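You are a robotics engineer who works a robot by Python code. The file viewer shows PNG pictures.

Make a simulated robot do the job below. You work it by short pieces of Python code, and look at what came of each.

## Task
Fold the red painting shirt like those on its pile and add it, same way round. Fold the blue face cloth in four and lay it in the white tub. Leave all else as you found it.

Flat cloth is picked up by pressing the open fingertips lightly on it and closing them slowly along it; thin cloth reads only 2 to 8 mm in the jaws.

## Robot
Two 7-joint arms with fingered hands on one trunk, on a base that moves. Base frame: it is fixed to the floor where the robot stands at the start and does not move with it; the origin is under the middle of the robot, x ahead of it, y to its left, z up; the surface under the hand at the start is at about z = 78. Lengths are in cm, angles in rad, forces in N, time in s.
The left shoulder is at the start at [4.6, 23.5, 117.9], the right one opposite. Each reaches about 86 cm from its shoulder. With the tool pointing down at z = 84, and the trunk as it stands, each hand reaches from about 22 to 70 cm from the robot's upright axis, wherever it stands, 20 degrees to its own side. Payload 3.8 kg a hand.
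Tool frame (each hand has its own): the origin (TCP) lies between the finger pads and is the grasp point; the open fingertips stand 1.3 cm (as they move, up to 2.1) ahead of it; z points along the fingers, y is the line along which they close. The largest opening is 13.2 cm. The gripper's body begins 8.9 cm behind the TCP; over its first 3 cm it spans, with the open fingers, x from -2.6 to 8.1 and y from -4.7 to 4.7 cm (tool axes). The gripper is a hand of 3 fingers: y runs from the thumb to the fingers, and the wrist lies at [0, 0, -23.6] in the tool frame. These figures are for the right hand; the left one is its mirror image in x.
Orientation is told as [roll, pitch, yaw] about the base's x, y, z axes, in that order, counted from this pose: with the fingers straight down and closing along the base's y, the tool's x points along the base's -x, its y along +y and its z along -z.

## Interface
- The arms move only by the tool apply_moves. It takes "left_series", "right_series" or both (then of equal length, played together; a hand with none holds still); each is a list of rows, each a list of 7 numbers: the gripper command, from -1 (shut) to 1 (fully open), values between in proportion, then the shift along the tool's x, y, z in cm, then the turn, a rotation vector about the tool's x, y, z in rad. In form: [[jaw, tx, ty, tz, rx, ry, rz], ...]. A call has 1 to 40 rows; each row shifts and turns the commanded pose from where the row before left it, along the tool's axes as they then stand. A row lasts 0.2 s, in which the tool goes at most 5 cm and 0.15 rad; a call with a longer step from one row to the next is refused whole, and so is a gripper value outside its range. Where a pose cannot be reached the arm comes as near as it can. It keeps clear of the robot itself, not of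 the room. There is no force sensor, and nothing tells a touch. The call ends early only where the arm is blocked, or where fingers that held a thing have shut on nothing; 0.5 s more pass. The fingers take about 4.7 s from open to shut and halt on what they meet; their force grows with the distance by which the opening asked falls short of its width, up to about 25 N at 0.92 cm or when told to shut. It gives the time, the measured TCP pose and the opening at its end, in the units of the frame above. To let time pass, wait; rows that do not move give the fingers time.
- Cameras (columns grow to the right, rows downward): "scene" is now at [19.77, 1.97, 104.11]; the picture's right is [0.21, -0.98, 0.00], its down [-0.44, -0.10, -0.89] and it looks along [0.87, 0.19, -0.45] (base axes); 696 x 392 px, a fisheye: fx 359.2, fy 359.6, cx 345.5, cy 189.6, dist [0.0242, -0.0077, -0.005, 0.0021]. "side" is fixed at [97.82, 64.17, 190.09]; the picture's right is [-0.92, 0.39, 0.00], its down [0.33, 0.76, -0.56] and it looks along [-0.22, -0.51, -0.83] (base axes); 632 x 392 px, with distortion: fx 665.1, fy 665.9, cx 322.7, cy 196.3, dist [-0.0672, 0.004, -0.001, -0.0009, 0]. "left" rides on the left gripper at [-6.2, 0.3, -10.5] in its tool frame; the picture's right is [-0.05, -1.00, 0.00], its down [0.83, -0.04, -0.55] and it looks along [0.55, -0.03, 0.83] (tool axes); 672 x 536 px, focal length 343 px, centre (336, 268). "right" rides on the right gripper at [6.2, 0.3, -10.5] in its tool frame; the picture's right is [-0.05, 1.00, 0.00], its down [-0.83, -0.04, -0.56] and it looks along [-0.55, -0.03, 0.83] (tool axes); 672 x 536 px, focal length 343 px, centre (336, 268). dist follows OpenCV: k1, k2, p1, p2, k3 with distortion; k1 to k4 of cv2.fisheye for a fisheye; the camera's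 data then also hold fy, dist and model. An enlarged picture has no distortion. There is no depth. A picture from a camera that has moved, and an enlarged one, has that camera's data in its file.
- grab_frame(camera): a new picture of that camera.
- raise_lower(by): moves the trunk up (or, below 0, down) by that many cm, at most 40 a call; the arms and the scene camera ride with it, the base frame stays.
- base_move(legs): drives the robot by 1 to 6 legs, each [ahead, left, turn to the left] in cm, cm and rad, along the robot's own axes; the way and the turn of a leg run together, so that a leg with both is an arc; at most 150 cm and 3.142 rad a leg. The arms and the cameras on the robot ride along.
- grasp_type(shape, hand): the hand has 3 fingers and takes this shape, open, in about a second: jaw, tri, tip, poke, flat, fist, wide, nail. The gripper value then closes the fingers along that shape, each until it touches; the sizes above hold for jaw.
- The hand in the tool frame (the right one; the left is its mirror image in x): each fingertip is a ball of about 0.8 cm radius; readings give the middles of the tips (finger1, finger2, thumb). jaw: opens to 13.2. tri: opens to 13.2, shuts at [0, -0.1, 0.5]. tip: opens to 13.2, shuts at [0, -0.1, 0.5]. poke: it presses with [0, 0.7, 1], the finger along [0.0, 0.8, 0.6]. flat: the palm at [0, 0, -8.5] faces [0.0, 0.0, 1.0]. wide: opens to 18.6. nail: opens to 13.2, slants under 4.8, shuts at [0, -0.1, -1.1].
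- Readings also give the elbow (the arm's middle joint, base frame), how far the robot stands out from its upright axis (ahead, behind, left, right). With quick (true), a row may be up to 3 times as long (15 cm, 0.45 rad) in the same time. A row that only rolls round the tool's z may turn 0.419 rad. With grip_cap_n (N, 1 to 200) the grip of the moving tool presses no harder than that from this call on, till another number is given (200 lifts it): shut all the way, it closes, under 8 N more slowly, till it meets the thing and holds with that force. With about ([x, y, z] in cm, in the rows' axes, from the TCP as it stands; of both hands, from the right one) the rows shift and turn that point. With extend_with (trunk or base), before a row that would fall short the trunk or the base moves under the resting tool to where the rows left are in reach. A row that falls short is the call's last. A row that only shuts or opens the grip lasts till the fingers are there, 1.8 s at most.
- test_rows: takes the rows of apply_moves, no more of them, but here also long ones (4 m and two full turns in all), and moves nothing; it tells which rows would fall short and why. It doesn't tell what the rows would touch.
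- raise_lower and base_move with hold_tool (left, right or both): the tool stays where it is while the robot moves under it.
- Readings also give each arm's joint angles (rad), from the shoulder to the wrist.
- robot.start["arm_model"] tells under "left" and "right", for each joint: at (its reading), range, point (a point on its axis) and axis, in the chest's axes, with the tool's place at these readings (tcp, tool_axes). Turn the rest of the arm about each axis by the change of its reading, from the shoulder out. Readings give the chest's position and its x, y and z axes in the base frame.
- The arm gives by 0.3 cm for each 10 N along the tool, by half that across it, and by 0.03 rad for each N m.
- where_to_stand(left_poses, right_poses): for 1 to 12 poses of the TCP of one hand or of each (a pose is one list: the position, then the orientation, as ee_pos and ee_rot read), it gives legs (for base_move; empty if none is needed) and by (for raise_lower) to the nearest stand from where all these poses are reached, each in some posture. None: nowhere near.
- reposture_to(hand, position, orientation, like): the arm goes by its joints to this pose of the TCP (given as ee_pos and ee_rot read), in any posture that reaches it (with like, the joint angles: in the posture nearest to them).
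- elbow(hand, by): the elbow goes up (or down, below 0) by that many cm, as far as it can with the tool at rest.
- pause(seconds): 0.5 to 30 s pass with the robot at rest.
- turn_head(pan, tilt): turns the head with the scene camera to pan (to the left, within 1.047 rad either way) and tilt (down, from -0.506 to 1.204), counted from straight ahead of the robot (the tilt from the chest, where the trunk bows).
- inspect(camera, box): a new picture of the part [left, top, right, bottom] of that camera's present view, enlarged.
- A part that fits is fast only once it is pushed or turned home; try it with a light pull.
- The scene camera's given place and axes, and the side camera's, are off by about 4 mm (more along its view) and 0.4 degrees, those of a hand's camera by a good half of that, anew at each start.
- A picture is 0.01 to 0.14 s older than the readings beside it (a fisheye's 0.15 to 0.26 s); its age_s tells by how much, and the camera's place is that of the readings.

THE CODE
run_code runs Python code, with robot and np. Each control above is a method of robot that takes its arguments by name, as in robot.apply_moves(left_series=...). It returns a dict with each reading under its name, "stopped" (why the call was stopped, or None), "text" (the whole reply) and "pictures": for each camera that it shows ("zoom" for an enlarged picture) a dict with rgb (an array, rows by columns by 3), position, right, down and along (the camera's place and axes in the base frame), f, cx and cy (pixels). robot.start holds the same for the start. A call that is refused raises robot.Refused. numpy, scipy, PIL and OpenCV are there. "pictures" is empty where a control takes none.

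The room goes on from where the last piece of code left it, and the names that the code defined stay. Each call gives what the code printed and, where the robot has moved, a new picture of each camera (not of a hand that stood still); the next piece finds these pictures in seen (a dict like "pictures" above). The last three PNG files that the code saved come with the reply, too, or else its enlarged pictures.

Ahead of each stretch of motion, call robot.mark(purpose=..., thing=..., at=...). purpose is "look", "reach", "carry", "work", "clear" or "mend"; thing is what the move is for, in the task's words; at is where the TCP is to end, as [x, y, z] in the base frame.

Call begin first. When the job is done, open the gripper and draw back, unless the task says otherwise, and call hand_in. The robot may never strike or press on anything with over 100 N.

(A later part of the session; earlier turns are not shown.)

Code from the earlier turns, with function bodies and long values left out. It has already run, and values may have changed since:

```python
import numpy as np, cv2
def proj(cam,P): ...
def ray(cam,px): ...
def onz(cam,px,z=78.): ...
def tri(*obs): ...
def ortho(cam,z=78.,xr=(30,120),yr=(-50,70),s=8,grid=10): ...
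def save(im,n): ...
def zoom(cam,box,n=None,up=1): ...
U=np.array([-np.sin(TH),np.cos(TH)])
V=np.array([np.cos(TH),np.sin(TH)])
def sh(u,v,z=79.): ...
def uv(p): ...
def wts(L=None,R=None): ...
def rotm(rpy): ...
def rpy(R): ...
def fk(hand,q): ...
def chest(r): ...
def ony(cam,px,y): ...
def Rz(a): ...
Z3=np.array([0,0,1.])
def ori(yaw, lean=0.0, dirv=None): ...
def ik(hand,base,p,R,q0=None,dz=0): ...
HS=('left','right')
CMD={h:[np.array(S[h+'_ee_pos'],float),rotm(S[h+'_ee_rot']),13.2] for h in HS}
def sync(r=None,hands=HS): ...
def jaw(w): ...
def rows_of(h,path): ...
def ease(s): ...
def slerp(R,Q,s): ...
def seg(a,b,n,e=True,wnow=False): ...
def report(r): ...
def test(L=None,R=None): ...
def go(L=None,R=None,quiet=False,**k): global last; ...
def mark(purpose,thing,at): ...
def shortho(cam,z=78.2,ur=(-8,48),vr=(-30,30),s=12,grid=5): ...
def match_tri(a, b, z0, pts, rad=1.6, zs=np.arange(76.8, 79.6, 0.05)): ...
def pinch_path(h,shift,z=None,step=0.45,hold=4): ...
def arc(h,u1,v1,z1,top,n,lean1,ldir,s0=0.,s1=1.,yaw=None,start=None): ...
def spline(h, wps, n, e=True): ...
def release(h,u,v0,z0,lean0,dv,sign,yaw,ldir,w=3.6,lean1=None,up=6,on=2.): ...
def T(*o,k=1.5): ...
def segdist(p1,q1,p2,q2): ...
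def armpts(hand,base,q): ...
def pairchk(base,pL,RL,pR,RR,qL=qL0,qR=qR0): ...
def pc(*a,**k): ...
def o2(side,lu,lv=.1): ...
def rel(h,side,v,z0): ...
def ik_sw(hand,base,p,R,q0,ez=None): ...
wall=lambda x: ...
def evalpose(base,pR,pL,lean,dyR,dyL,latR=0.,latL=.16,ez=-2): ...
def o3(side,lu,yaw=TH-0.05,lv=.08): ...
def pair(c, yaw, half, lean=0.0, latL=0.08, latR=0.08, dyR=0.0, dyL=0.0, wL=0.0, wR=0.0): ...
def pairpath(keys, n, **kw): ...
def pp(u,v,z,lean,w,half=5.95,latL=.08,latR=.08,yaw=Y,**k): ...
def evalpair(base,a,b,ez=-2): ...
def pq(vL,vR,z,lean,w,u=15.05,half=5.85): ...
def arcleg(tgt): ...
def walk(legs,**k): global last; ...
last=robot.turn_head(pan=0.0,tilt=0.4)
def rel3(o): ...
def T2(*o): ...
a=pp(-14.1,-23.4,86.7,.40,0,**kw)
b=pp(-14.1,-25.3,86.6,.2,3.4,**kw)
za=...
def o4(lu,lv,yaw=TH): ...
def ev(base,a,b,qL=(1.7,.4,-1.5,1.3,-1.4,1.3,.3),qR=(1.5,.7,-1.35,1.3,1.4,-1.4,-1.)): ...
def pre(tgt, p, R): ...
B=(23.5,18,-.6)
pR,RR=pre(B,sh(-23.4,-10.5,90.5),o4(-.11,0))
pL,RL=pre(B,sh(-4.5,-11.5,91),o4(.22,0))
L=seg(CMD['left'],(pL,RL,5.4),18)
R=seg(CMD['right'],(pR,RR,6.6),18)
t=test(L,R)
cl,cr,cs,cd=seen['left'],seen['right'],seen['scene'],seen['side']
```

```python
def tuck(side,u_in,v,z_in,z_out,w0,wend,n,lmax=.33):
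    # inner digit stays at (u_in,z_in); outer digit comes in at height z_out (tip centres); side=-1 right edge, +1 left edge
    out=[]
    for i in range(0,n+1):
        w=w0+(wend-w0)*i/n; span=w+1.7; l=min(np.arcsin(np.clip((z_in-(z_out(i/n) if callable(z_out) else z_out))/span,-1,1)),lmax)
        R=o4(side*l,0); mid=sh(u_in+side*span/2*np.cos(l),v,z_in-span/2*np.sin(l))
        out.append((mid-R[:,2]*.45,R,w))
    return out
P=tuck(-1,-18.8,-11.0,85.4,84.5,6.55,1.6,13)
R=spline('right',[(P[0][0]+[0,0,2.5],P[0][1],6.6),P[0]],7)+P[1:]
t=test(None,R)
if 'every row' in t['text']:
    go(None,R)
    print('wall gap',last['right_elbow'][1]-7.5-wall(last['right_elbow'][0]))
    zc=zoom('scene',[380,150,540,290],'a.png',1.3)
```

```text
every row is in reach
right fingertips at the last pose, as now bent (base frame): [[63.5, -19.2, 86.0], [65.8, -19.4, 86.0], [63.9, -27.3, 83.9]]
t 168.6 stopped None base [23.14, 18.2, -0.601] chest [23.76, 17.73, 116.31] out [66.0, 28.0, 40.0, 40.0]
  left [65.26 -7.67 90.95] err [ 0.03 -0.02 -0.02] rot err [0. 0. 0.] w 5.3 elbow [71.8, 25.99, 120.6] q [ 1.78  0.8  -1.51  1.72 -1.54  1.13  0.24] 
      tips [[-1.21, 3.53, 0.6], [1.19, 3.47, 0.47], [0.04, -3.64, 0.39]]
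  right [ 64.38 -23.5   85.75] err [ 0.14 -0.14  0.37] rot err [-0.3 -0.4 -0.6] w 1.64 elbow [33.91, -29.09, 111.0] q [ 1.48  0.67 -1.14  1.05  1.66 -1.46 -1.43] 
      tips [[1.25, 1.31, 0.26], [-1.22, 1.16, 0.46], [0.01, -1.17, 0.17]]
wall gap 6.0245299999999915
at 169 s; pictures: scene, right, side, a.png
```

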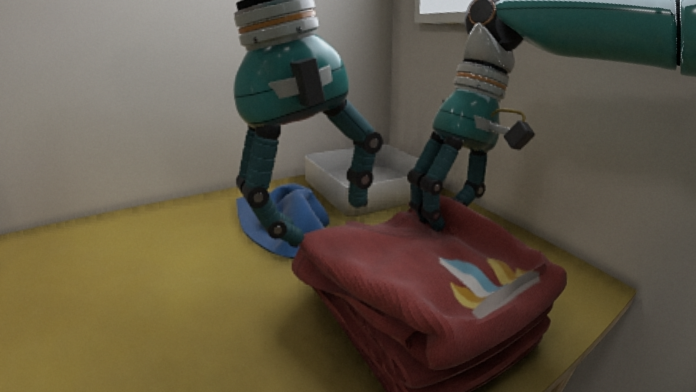

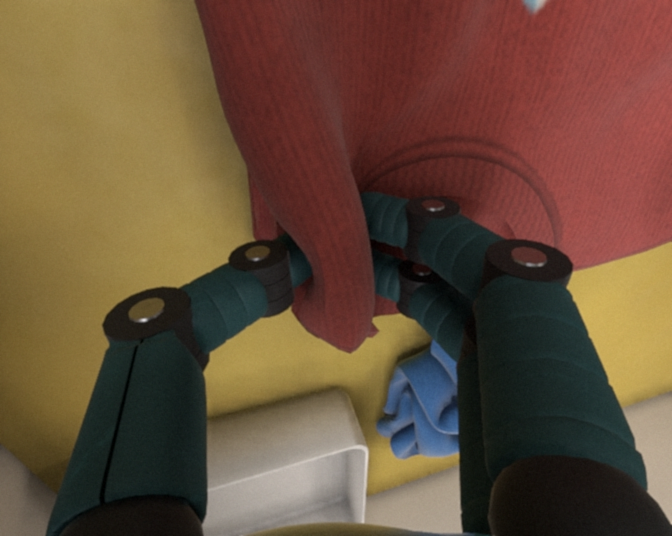

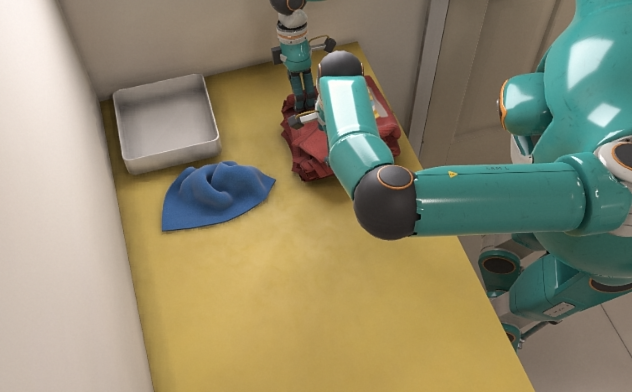

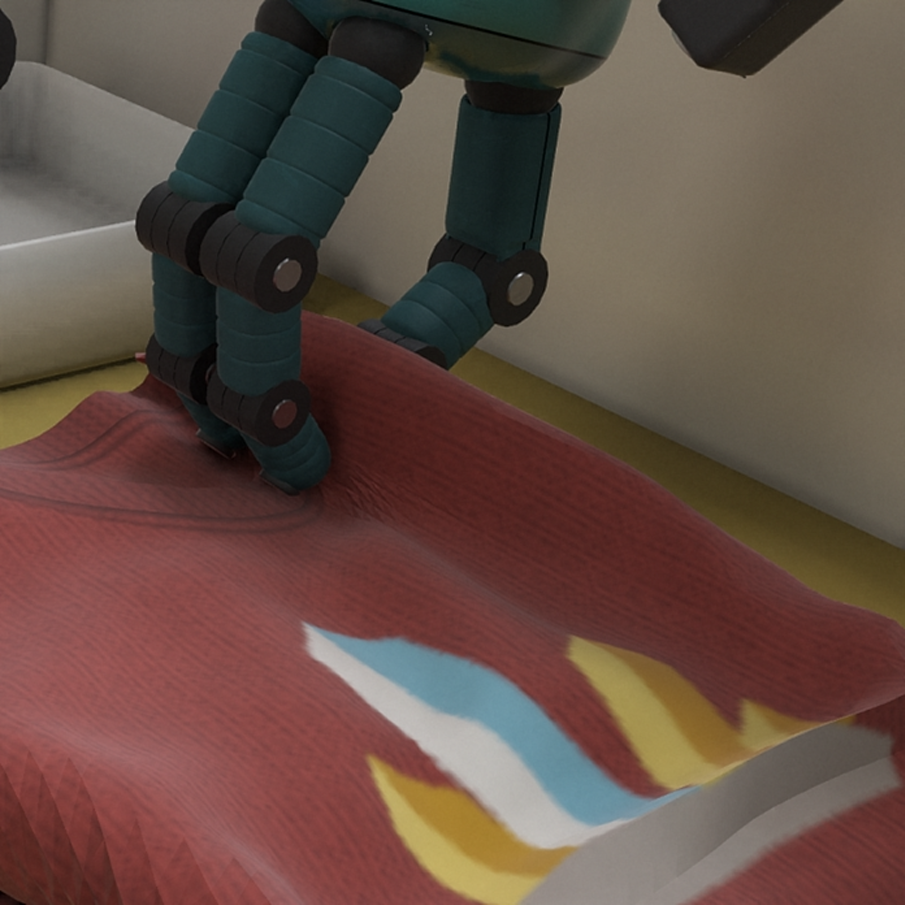

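```python
import inspect as _i
g={c:robot.grab_frame(camera=c)['pictures'][c] for c in ['scene','side','left','right']}
P=sh(-14,-13,85)
for c in ['scene','side']: print(c,proj(g[c],P))
px=proj(g['scene'],P); zoom('scene',[int(px[0]-90),int(px[1]-60),int(px[0]+90),int(px[1]+60)],'a.png',1.5)
px=proj(g['side'],P); zoom('side',[int(px[0]-90),max(0,int(px[1]-60)),int(px[0]+90),int(px[1]+60)],'b.png',1.5)
save(np.hstack([g['left']['rgb'],g['right']['rgb']]),'c.png')
```

```text
scene [406.3  244.81]
side [324.54 126.1 ]
at 169 s; pictures: a.png, b.png, c.png
```

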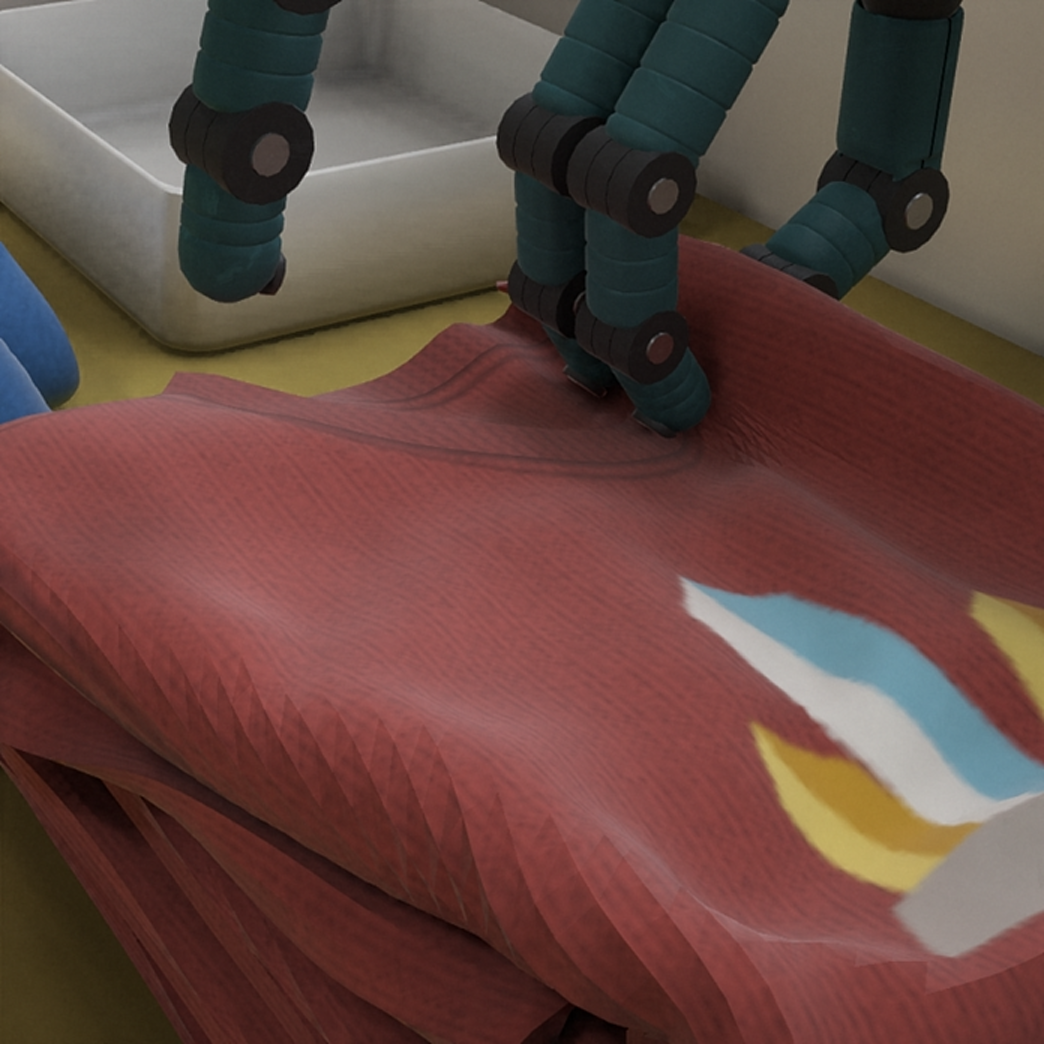

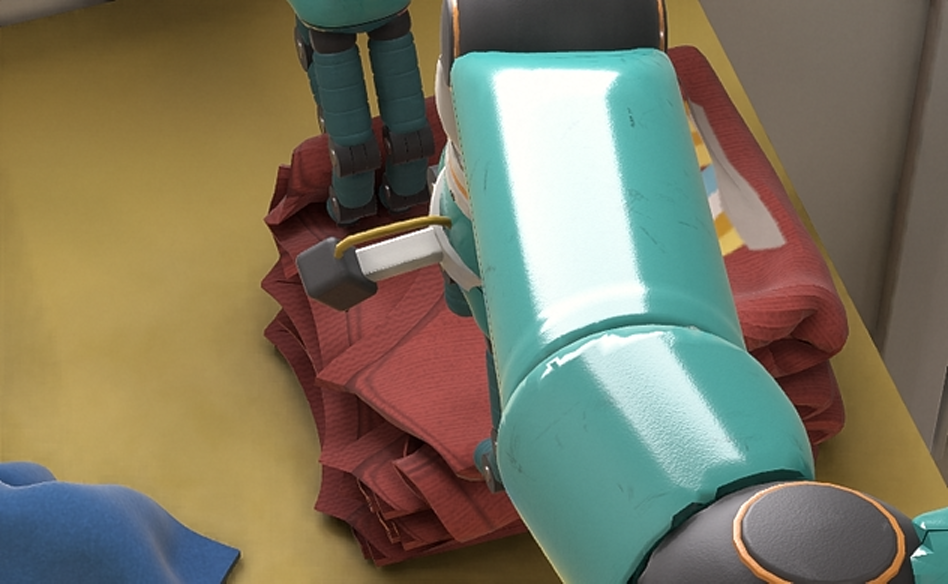

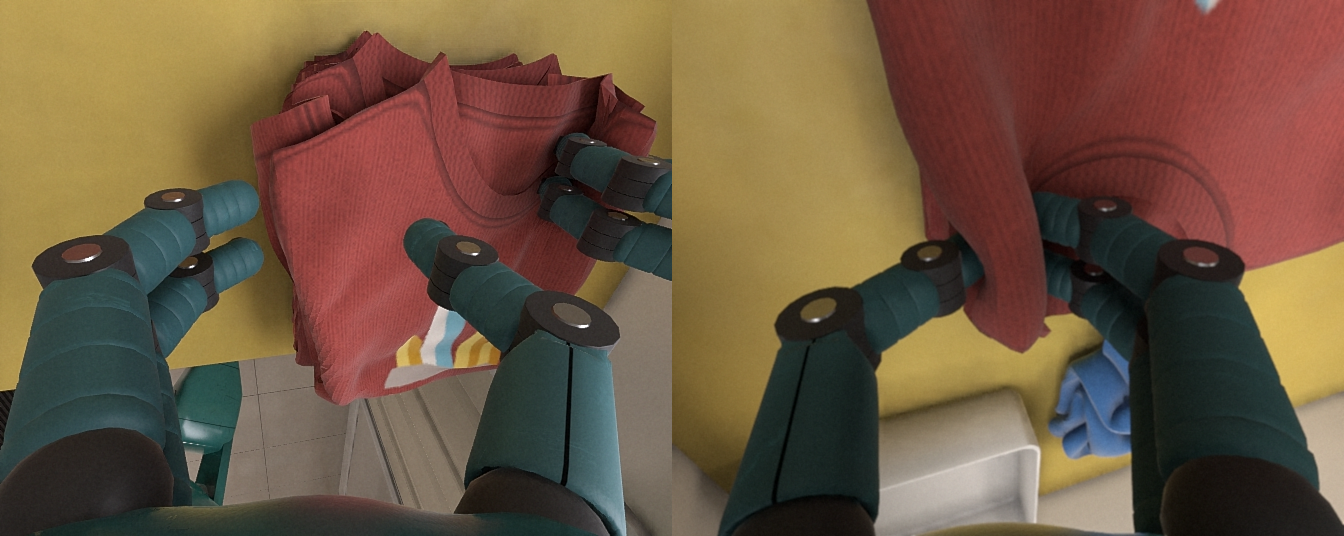

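```python
p,R,w=CMD['right']; print(p,w,uv(p))
fin=p+R[:,1]*(w/2+.85)+R[:,2]*.45; thb=p-R[:,1]*(w/2+.85)+R[:,2]*.45
print('fin',uv(fin),fin[2],'thumb',uv(thb),thb[2])
uf,vf=uv(fin)
path=[]
for s,wi in zip([.5,1,1,1,1,1],[w,w,2.3,3.0,3.7,4.4]):
    zi=fin[2]+.55*s; zo=thb[2]+.55*s
    path+=tuck(-1,uf,vf,zi,zo,wi,wi,1)[:1]
mark('work','red painting shirt',path[-1][0])
go(R=path)
g={c:robot.grab_frame(camera=c)['pictures'][c] for c in ['scene','side','left','right']}
px=proj(g['scene'],P); zoom('scene',[int(px[0]-60),int(px[1]-60),int(px[0]+110),int(px[1]+50)],'a.png',1.3)
```

```text
[ 64.24 -23.36  85.38] 1.6000000000000005 [-20.51 -11.  ]
fin [-18.8 -11. ] 85.39999999827918 thumb [-21.97 -11.  ] 84.50000000172082
t 170.3 stopped None base [23.14, 18.2, -0.601] chest [23.79, 17.72, 116.3] out [65.0, 28.0, 40.0, 40.0]
  left [65.31 -7.68 90.97] err [ 0.08 -0.03  0.  ] rot err [-0.  -0.   0.2] w 5.3 elbow [71.8, 25.99, 120.6] q [ 1.78  0.8  -1.51  1.72 -1.54  1.13  0.24] 
      tips [[-1.21, 3.53, 0.6], [1.19, 3.47, 0.47], [0.04, -3.64, 0.39]]
  right [ 64.18 -24.76  85.98] err [ 0.06 -0.03  0.03] rot err [-0.1 -0.2 -0.1] w 4.6 elbow [34.12, -29.19, 112.0] q [ 1.51  0.68 -1.19  1.11  1.57 -1.46 -1.36] 
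      tips [[1.19, 3.42, 0.45], [-1.27, 2.97, 0.56], [-0.01, -3.09, 0.45]]
at 170 s; pictures: scene, right, side, a.png
```

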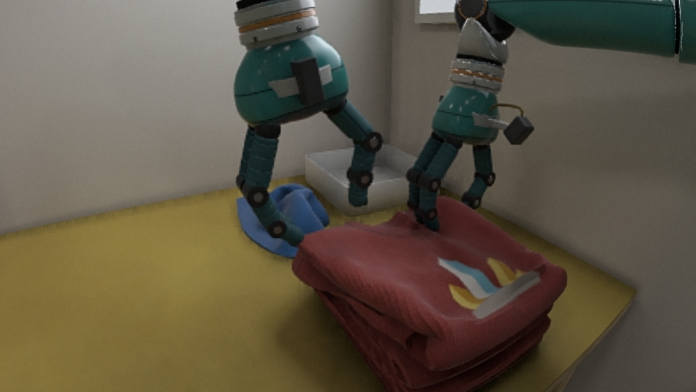

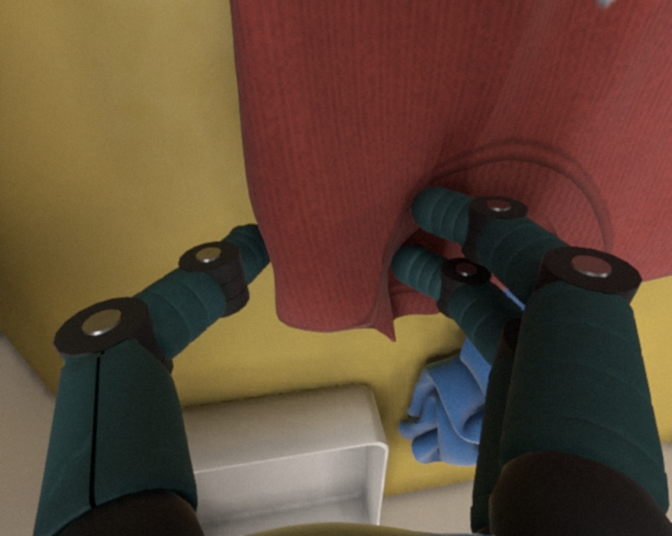

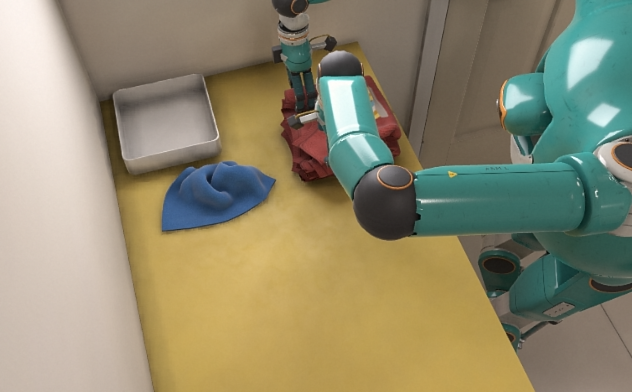

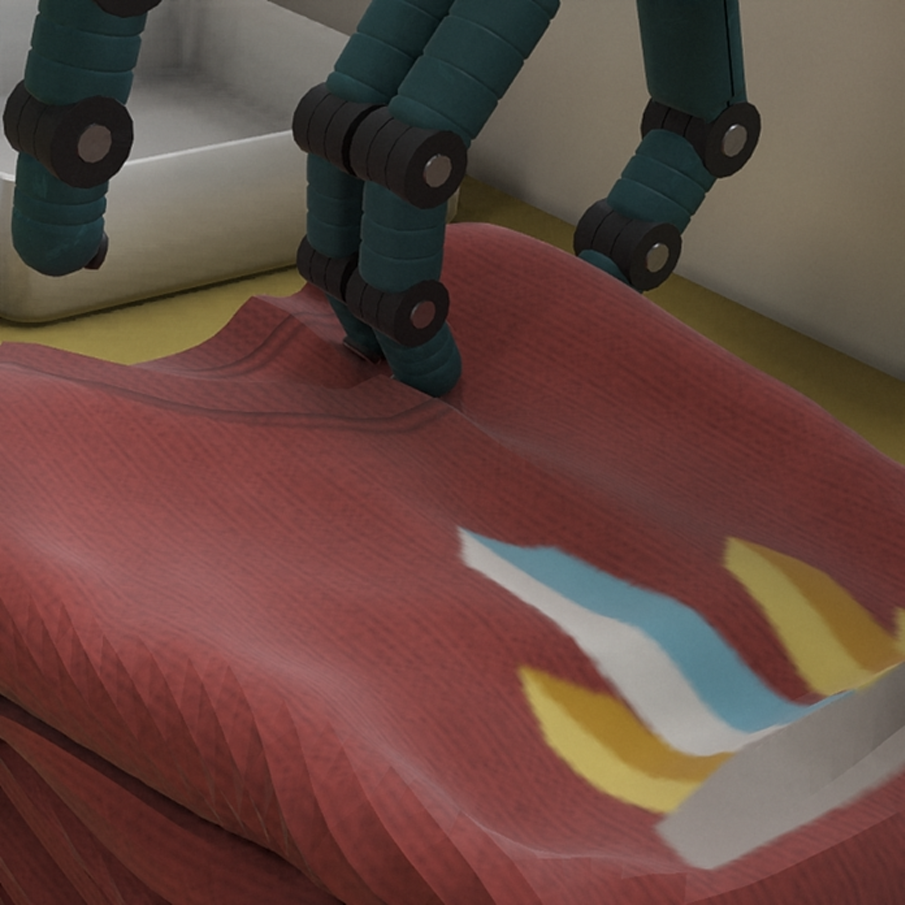

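```python
p,R,w=CMD['right']
a=(p-U*.45+Z3*.6,R,5.3); b=(sh(-23.5,-11,92),o4(-.22,0),5.3)
mark('clear','red painting shirt',b[0])
go(R=spline('right',[a,b],6))
g={c:robot.grab_frame(camera=c)['pictures'][c] for c in ['scene','side','left','right']}
px=proj(g['scene'],P); zoom('scene',[int(px[0]-130),int(px[1]-70),int(px[0]+180),int(px[1]+140)],'a.png',1.3)
save(np.hstack([shortho(g[c],85.5,(-32,4),(-32,2),16) for c in ['left','right']]),'b.png')
```

```text
Traceback (most recent call last):
  File "code83", line 2, in <module>
    a=(p-U*.45+Z3*.6,R,5.3); b=(sh(-23.5,-11,92),o4(-.22,0),5.3)
       ~^~~~~~
ValueError: operands could not be broadcast together with shapes (3,) (2,)
at 170 s; pictures: none, as the robot has not moved
```

```python
U3=np.r_[U,0]; V3=np.r_[V,0]
p,R,w=CMD['right']
a=(p-U3*.45+Z3*.6,R,5.3); b=(sh(-23.5,-11,92),o4(-.22,0),5.3)
mark('clear','red painting shirt',b[0])
go(R=spline('right',[a,b],6))
g={c:robot.grab_frame(camera=c)['pictures'][c] for c in ['scene','side','left','right']}
px=proj(g['scene'],P); zoom('scene',[int(px[0]-130),int(px[1]-70),int(px[0]+180),int(px[1]+140)],'a.png',1.3)
save(np.hstack([shortho(g[c],85.5,(-32,4),(-32,2),16) for c in ['left','right']]),'b.png')
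```

```text
t 172.1 stopped None base [23.14, 18.2, -0.601] chest [23.79, 17.74, 116.32] out [66.0, 28.0, 40.0, 41.0]
  left [65.3  -7.67 90.95] err [ 0.07 -0.02 -0.02] rot err [0. 0. 0.] w 5.3 elbow [71.8, 25.99, 120.6] q [ 1.78  0.8  -1.51  1.72 -1.54  1.13  0.24] 
      tips [[-1.21, 3.53, 0.6], [1.19, 3.47, 0.47], [0.04, -3.64, 0.39]]
  right [ 64.05 -26.38  92.02] err [ 0.07 -0.04  0.02] rot err [ 0.2  0.2 -0.3] w 5.26 elbow [33.79, -29.91, 114.79] q [ 1.58  0.73 -1.14  1.05  1.68 -1.56 -1.44] 
      tips [[1.19, 3.42, 0.45], [-1.17, 3.39, 0.58], [0.04, -3.53, 0.35]]
at 172 s; pictures: scene, right, side, a.png, b.png
```

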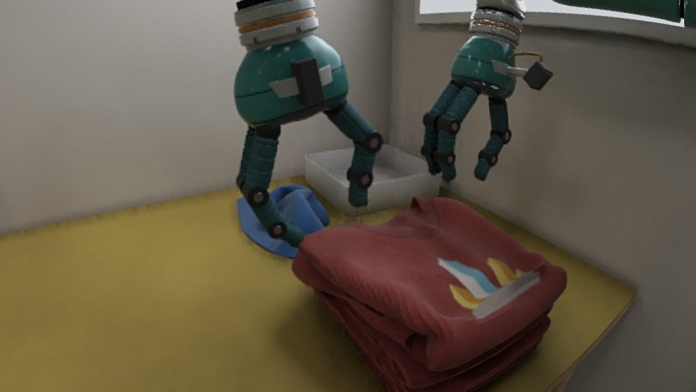

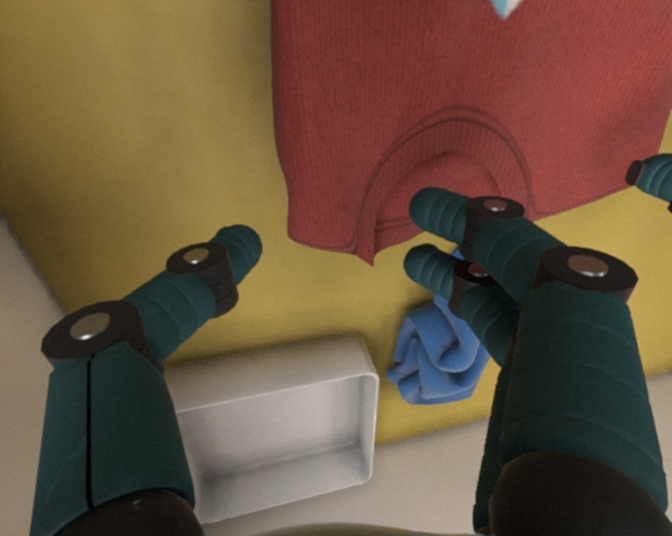

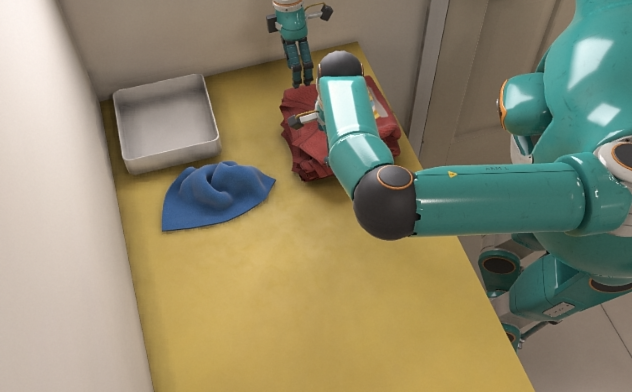

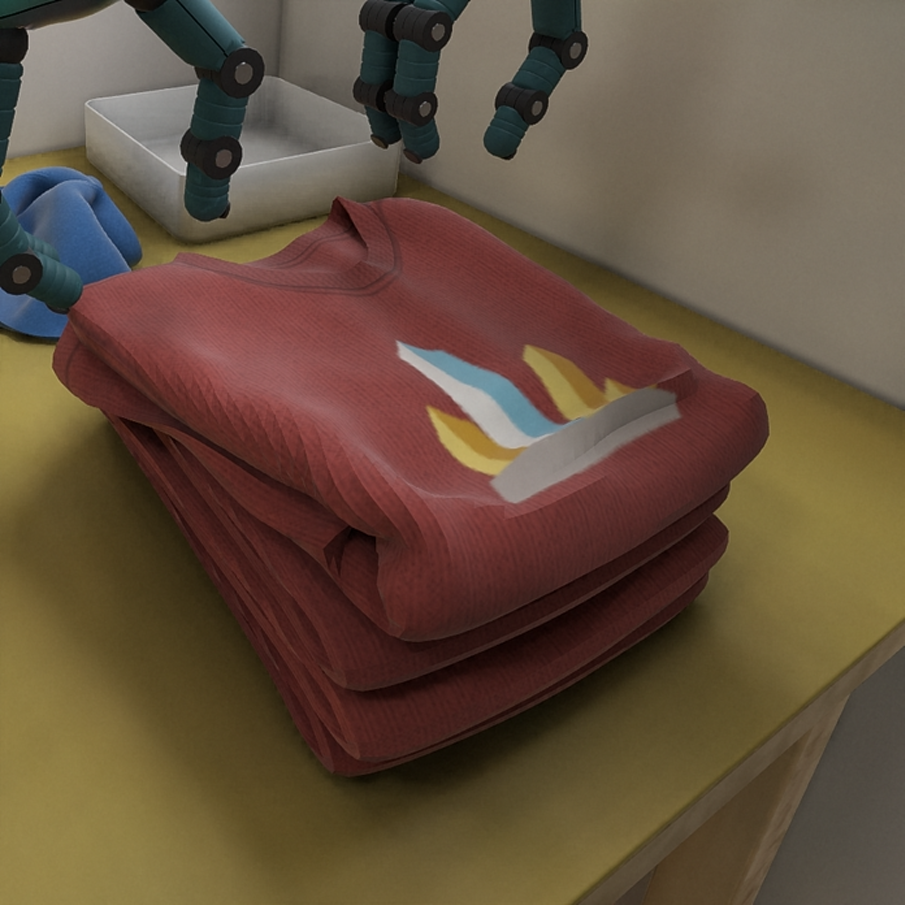

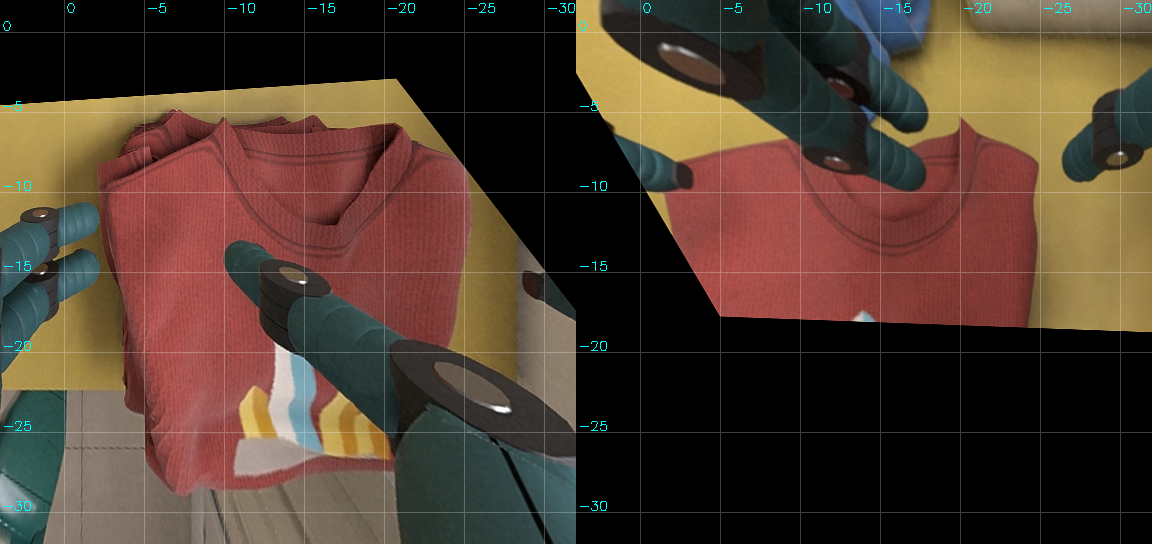

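```python
def zo(s): return float(np.interp(s,[0,.2,.5,1],[83.0,83.2,84.15,84.7]))
tk=tuck(+1,-11.2,-10.7,85.7,zo,9.6,1.7,14)
for q,R,w in tk[::2]:
    f=q+R[:,1]*(w/2+.85)+R[:,2]*.45; t_=q-R[:,1]*(w/2+.85)+R[:,2]*.45
    print(round(w,1),'fing',uv(f),round(f[2],2),'thumb',uv(t_),round(t_[2],2))
a=(tk[0][0]+Z3*3.5,tk[0][1],9.4)
Lp=spline('left',[a,tk[0]],9)
t=test(L=Lp+tk[1:])
if 'every row' in t['text']:
    mark('reach','red painting shirt',tk[0][0]); go(L=Lp)
    g={c:robot.grab_frame(camera=c)['pictures'][c] for c in ['scene','side','left','right']}
    px=proj(g['scene'],sh(-6,-11,85)); zoom('scene',[int(px[0]-80),int(px[1]-70),int(px[0]+80),int(px[1]+70)],'a.png',1.3)
```

```text
9.6 fing [ -0.23 -10.7 ] 83.0 thumb [-11.2 -10.7] 85.7
8.5 fing [ -1.36 -10.7 ] 83.14 thumb [-11.2 -10.7] 85.7
7.3 fing [ -2.44 -10.7 ] 83.47 thumb [-11.2 -10.7] 85.7
6.2 fing [ -3.49 -10.7 ] 83.92 thumb [-11.2 -10.7] 85.7
5.1 fing [ -4.58 -10.7 ] 84.23 thumb [-11.2 -10.7] 85.7
4.0 fing [ -5.7 -10.7] 84.39 thumb [-11.2 -10.7] 85.7
2.8 fing [ -6.82 -10.7 ] 84.54 thumb [-11.2 -10.7] 85.7
1.7 fing [ -7.95 -10.7 ] 84.7 thumb [-11.2 -10.7] 85.7
every row is in reach
left fingertips at the last pose, as now bent (base frame): [[67.0, -9.3, 84.0], [64.6, -9.2, 84.1], [65.2, -15.9, 86.3]]
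t 174.2 stopped None base [23.14, 18.2, -0.601] chest [23.78, 17.75, 116.32] out [66.0, 28.0, 40.0, 41.0]
  left [65.94 -8.6  84.81] err [ 0.09 -0.06  0.02] rot err [0.2 0.2 0.1] w 9.48 elbow [71.59, 24.99, 116.7] q [ 1.68  0.73 -1.55  1.64 -1.64  1.03  0.22] 
      tips [[-1.18, 5.62, 0.54], [1.24, 5.56, 0.58], [0.02, -5.76, 0.4]]
  right [ 64.04 -26.35  92.02] err [ 0.06 -0.01  0.02] rot err [ 0.2  0.2 -0.3] w 5.26 elbow [33.8, -29.81, 114.91] q [ 1.58  0.73 -1.14  1.05  1.68 -1.56 -1.44] 
      tips [[1.19, 3.42, 0.45], [-1.17, 3.39, 0.58], [0.04, -3.53, 0.35]]
at 174 s; pictures: scene, left, side, a.png
```

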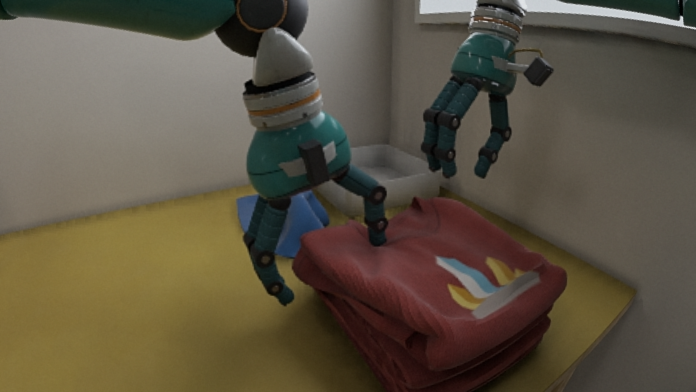

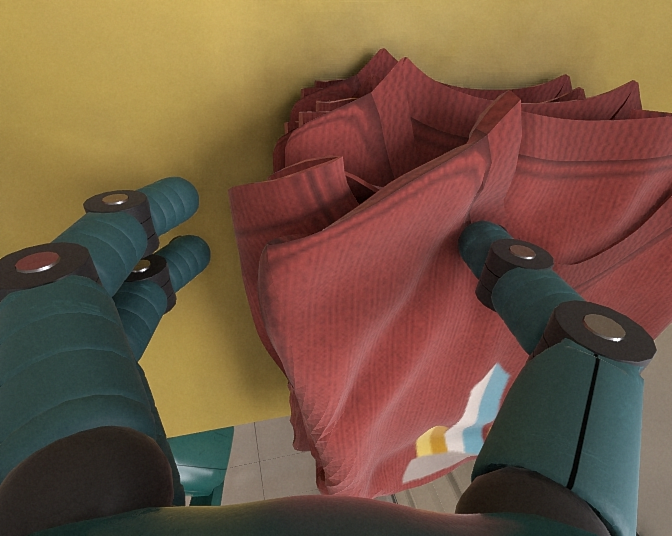

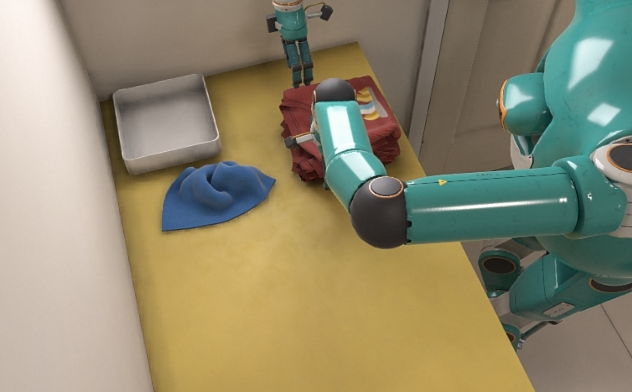

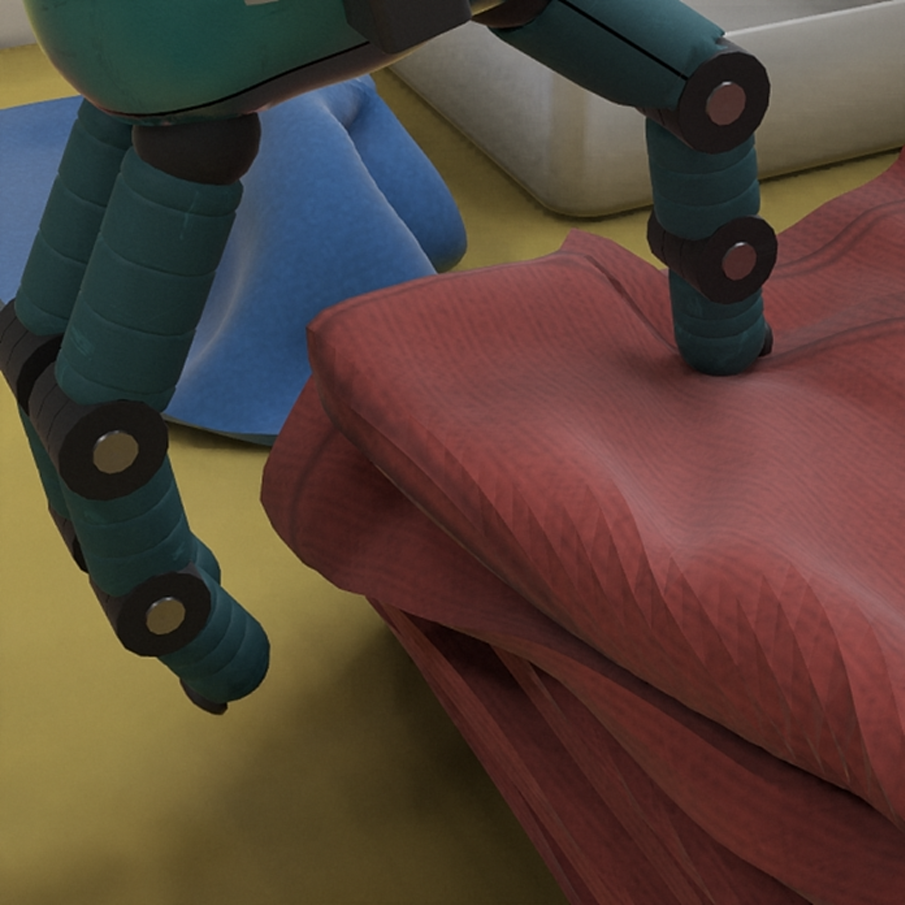

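```python
zs=zoom('scene',[int(px[0]-80),int(px[1]-70),int(px[0]+80),int(px[1]+70)])
print('shoulder',T2((g['left'],(263,250),1),(zs,(308,328),1.3)))
print('hem corner',T2((g['left'],(232,188),1),(zs,(272,455),1.3)), T2((g['left'],(232,188),1),(zs,(262,497),1.3)))
print('collar tip',T2((g['left'],(511,91),1),(zs,(570,231),1.3)))
pz=proj(g['side'],sh(-5,-11,84)); zd=zoom('side',[int(pz[0]-55),int(pz[1]-45),int(pz[0]+55),int(pz[1]+35)],'b.png',1.6)
im=cv2.resize(zs['rgb'],None,fx=1.3,fy=1.3)
for q,R,w in tk[::2]:
    for sx in (-1.2,1.2):
        f=q+R[:,1]*(w/2+.85)+R[:,2]*.45+R[:,0]*sx
        c=proj(zs,f)*1.3; cv2.circle(im,(int(c[0]),int(c[1])),4,(255,255,0),-1)
save(im,'a.png')
```

```text
shoulder (array([-3.37, -9.29, 86.93]), [0.35, 0.35])
hem corner (array([-2.69, -8.65, 84.08]), [0.4, 0.4]) (array([-2.51, -8.87, 83.36]), [0.26, 0.26])
collar tip (array([-11.13,  -5.5 ,  85.01]), [0.35, 0.35])
at 174 s; pictures: b.png, a.png
```

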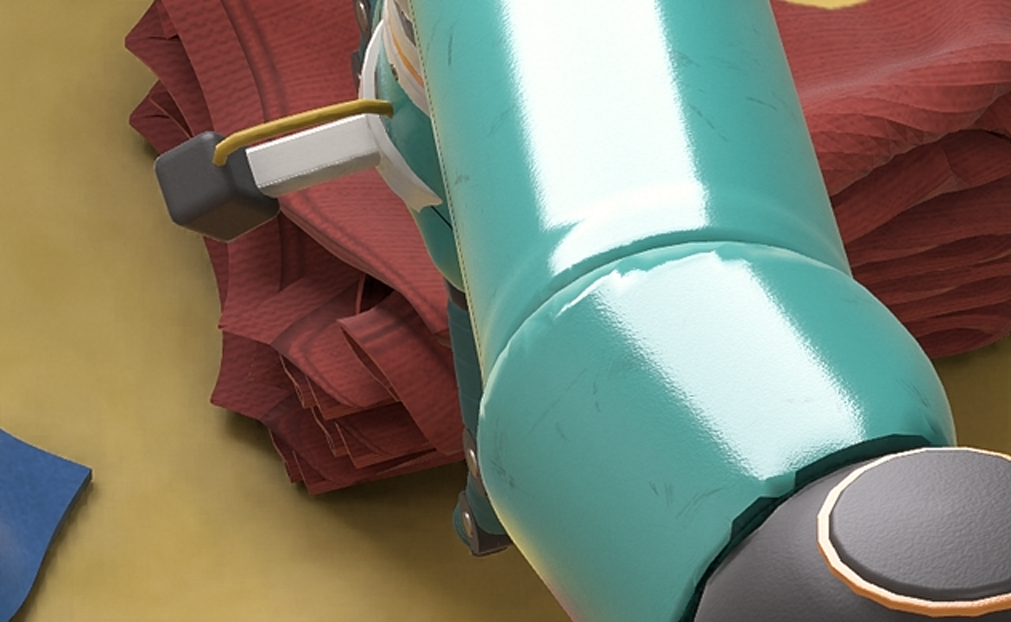

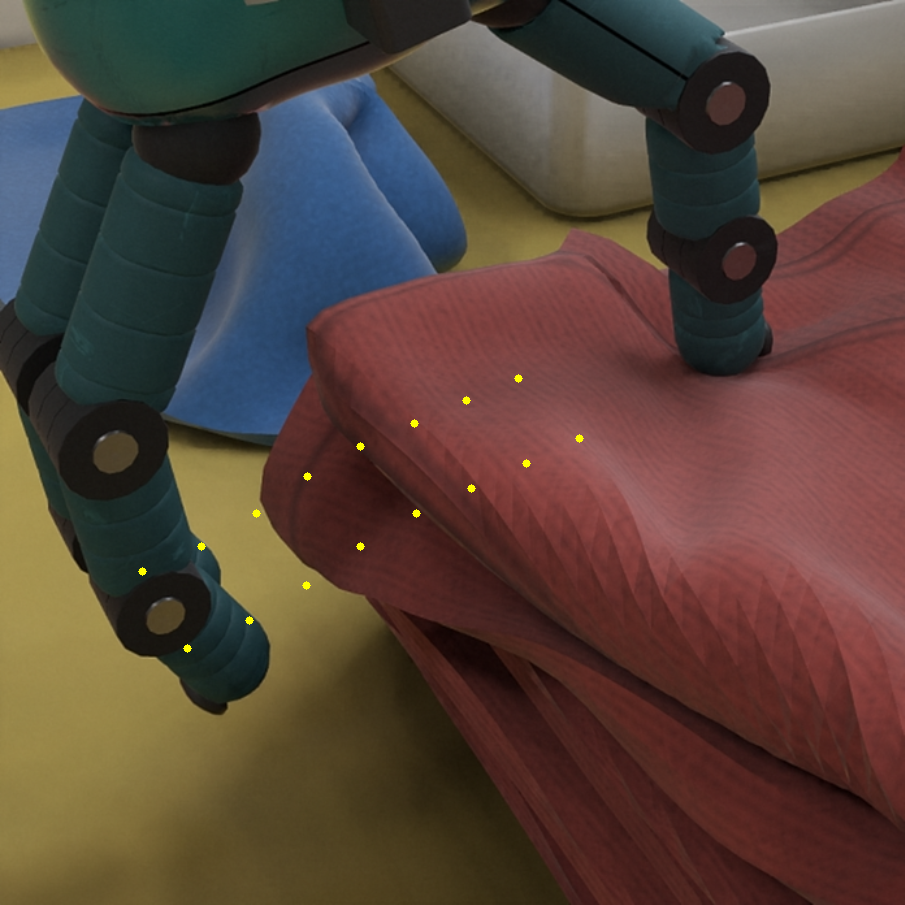

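```python
mark('work','red painting shirt',tk[11][0]); go(L=tk[1:12]+[tk[11]])
g={c:robot.grab_frame(camera=c)['pictures'][c] for c in ['scene','side','left','right']}
zs=zoom('scene',[int(px[0]-80),int(px[1]-70),int(px[0]+80),int(px[1]+70)],'a.png',1.3)
```

```text
t 177.1 stopped None base [23.14, 18.2, -0.601] chest [23.79, 17.75, 116.32] out [66.0, 28.0, 37.0, 41.0]
  left [ 65.61 -11.57  85.57] err [ 0.03 -0.02  0.05] rot err [-0.1 -0.3  0.1] w 3.74 elbow [70.78, 22.6, 116.59] q [ 1.7   0.66 -1.54  1.54 -1.62  1.05  0.2 ] 
      tips [[-1.21, 2.57, 0.5], [1.27, 3.19, 0.43], [0.08, -1.97, 0.28]]
  right [ 64.05 -26.34  92.  ] err [0.07 0.   0.  ] rot err [ 0.2  0.2 -0.3] w 5.26 elbow [33.8, -29.81, 114.8] q [ 1.58  0.73 -1.14  1.05  1.68 -1.56 -1.44] 
      tips [[1.19, 3.42, 0.45], [-1.17, 3.39, 0.58], [0.04, -3.53, 0.35]]
at 177 s; pictures: scene, left, side, a.png
```

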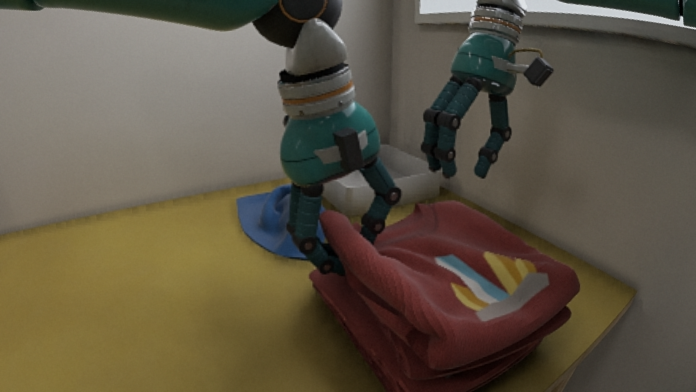

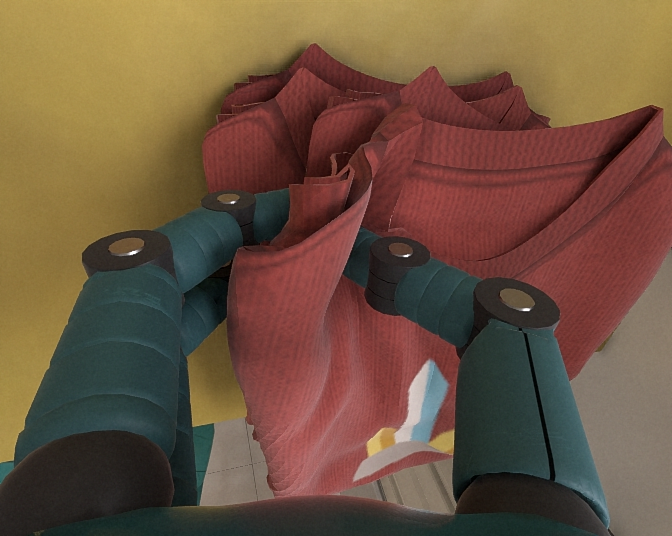

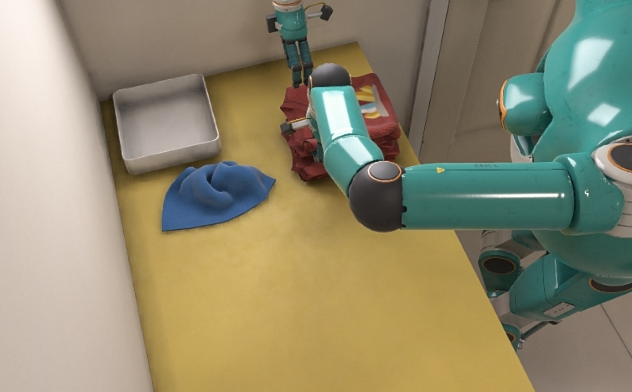

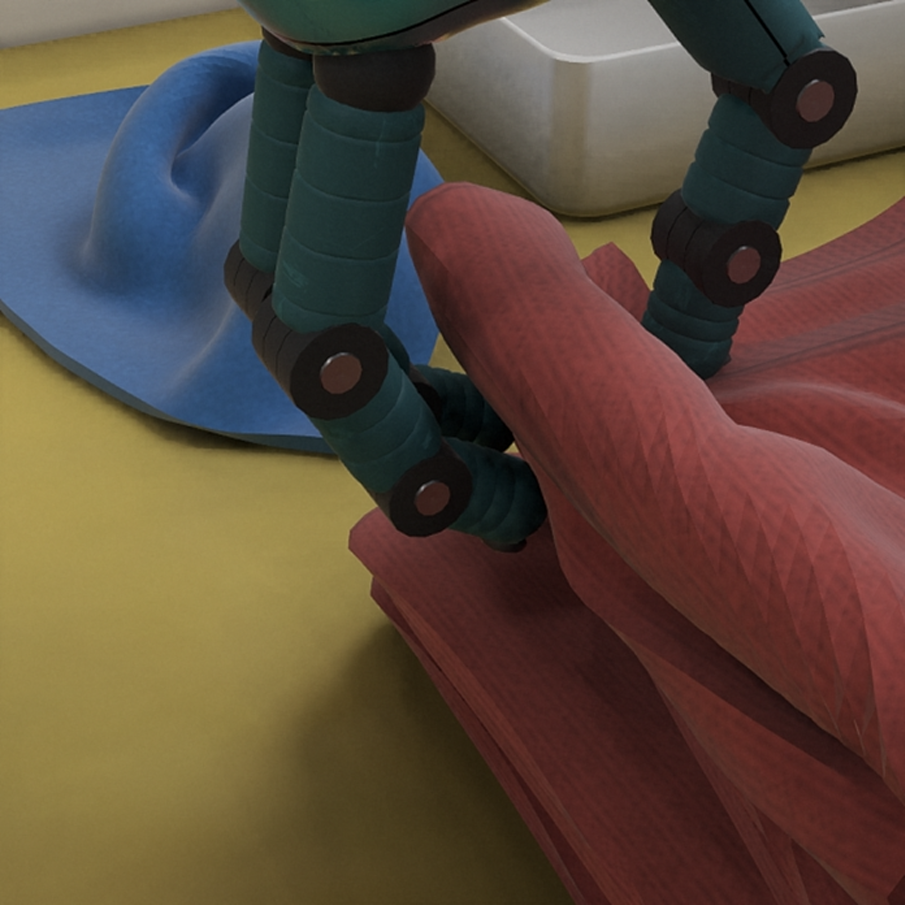

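```python
px2=proj(g['scene'],P); zs2=zoom('scene',[int(px2[0]-130),int(px2[1]-70),int(px2[0]+180),int(px2[1]+140)],'a.png',1.3)
save(np.hstack([shortho(g['left'],83,(-32,4),(-32,2),16),shortho(g['right'],86,(-32,4),(-32,2),16)]),'b.png')
pz=proj(g['side'],sh(-14,-14,83)); zd=zoom('side',[int(pz[0]-70),int(pz[1]-70),int(pz[0]+80),int(pz[1]+65)],'c.png',1.6)
```

```text
at 178 s; pictures: a.png, b.png, c.png
```

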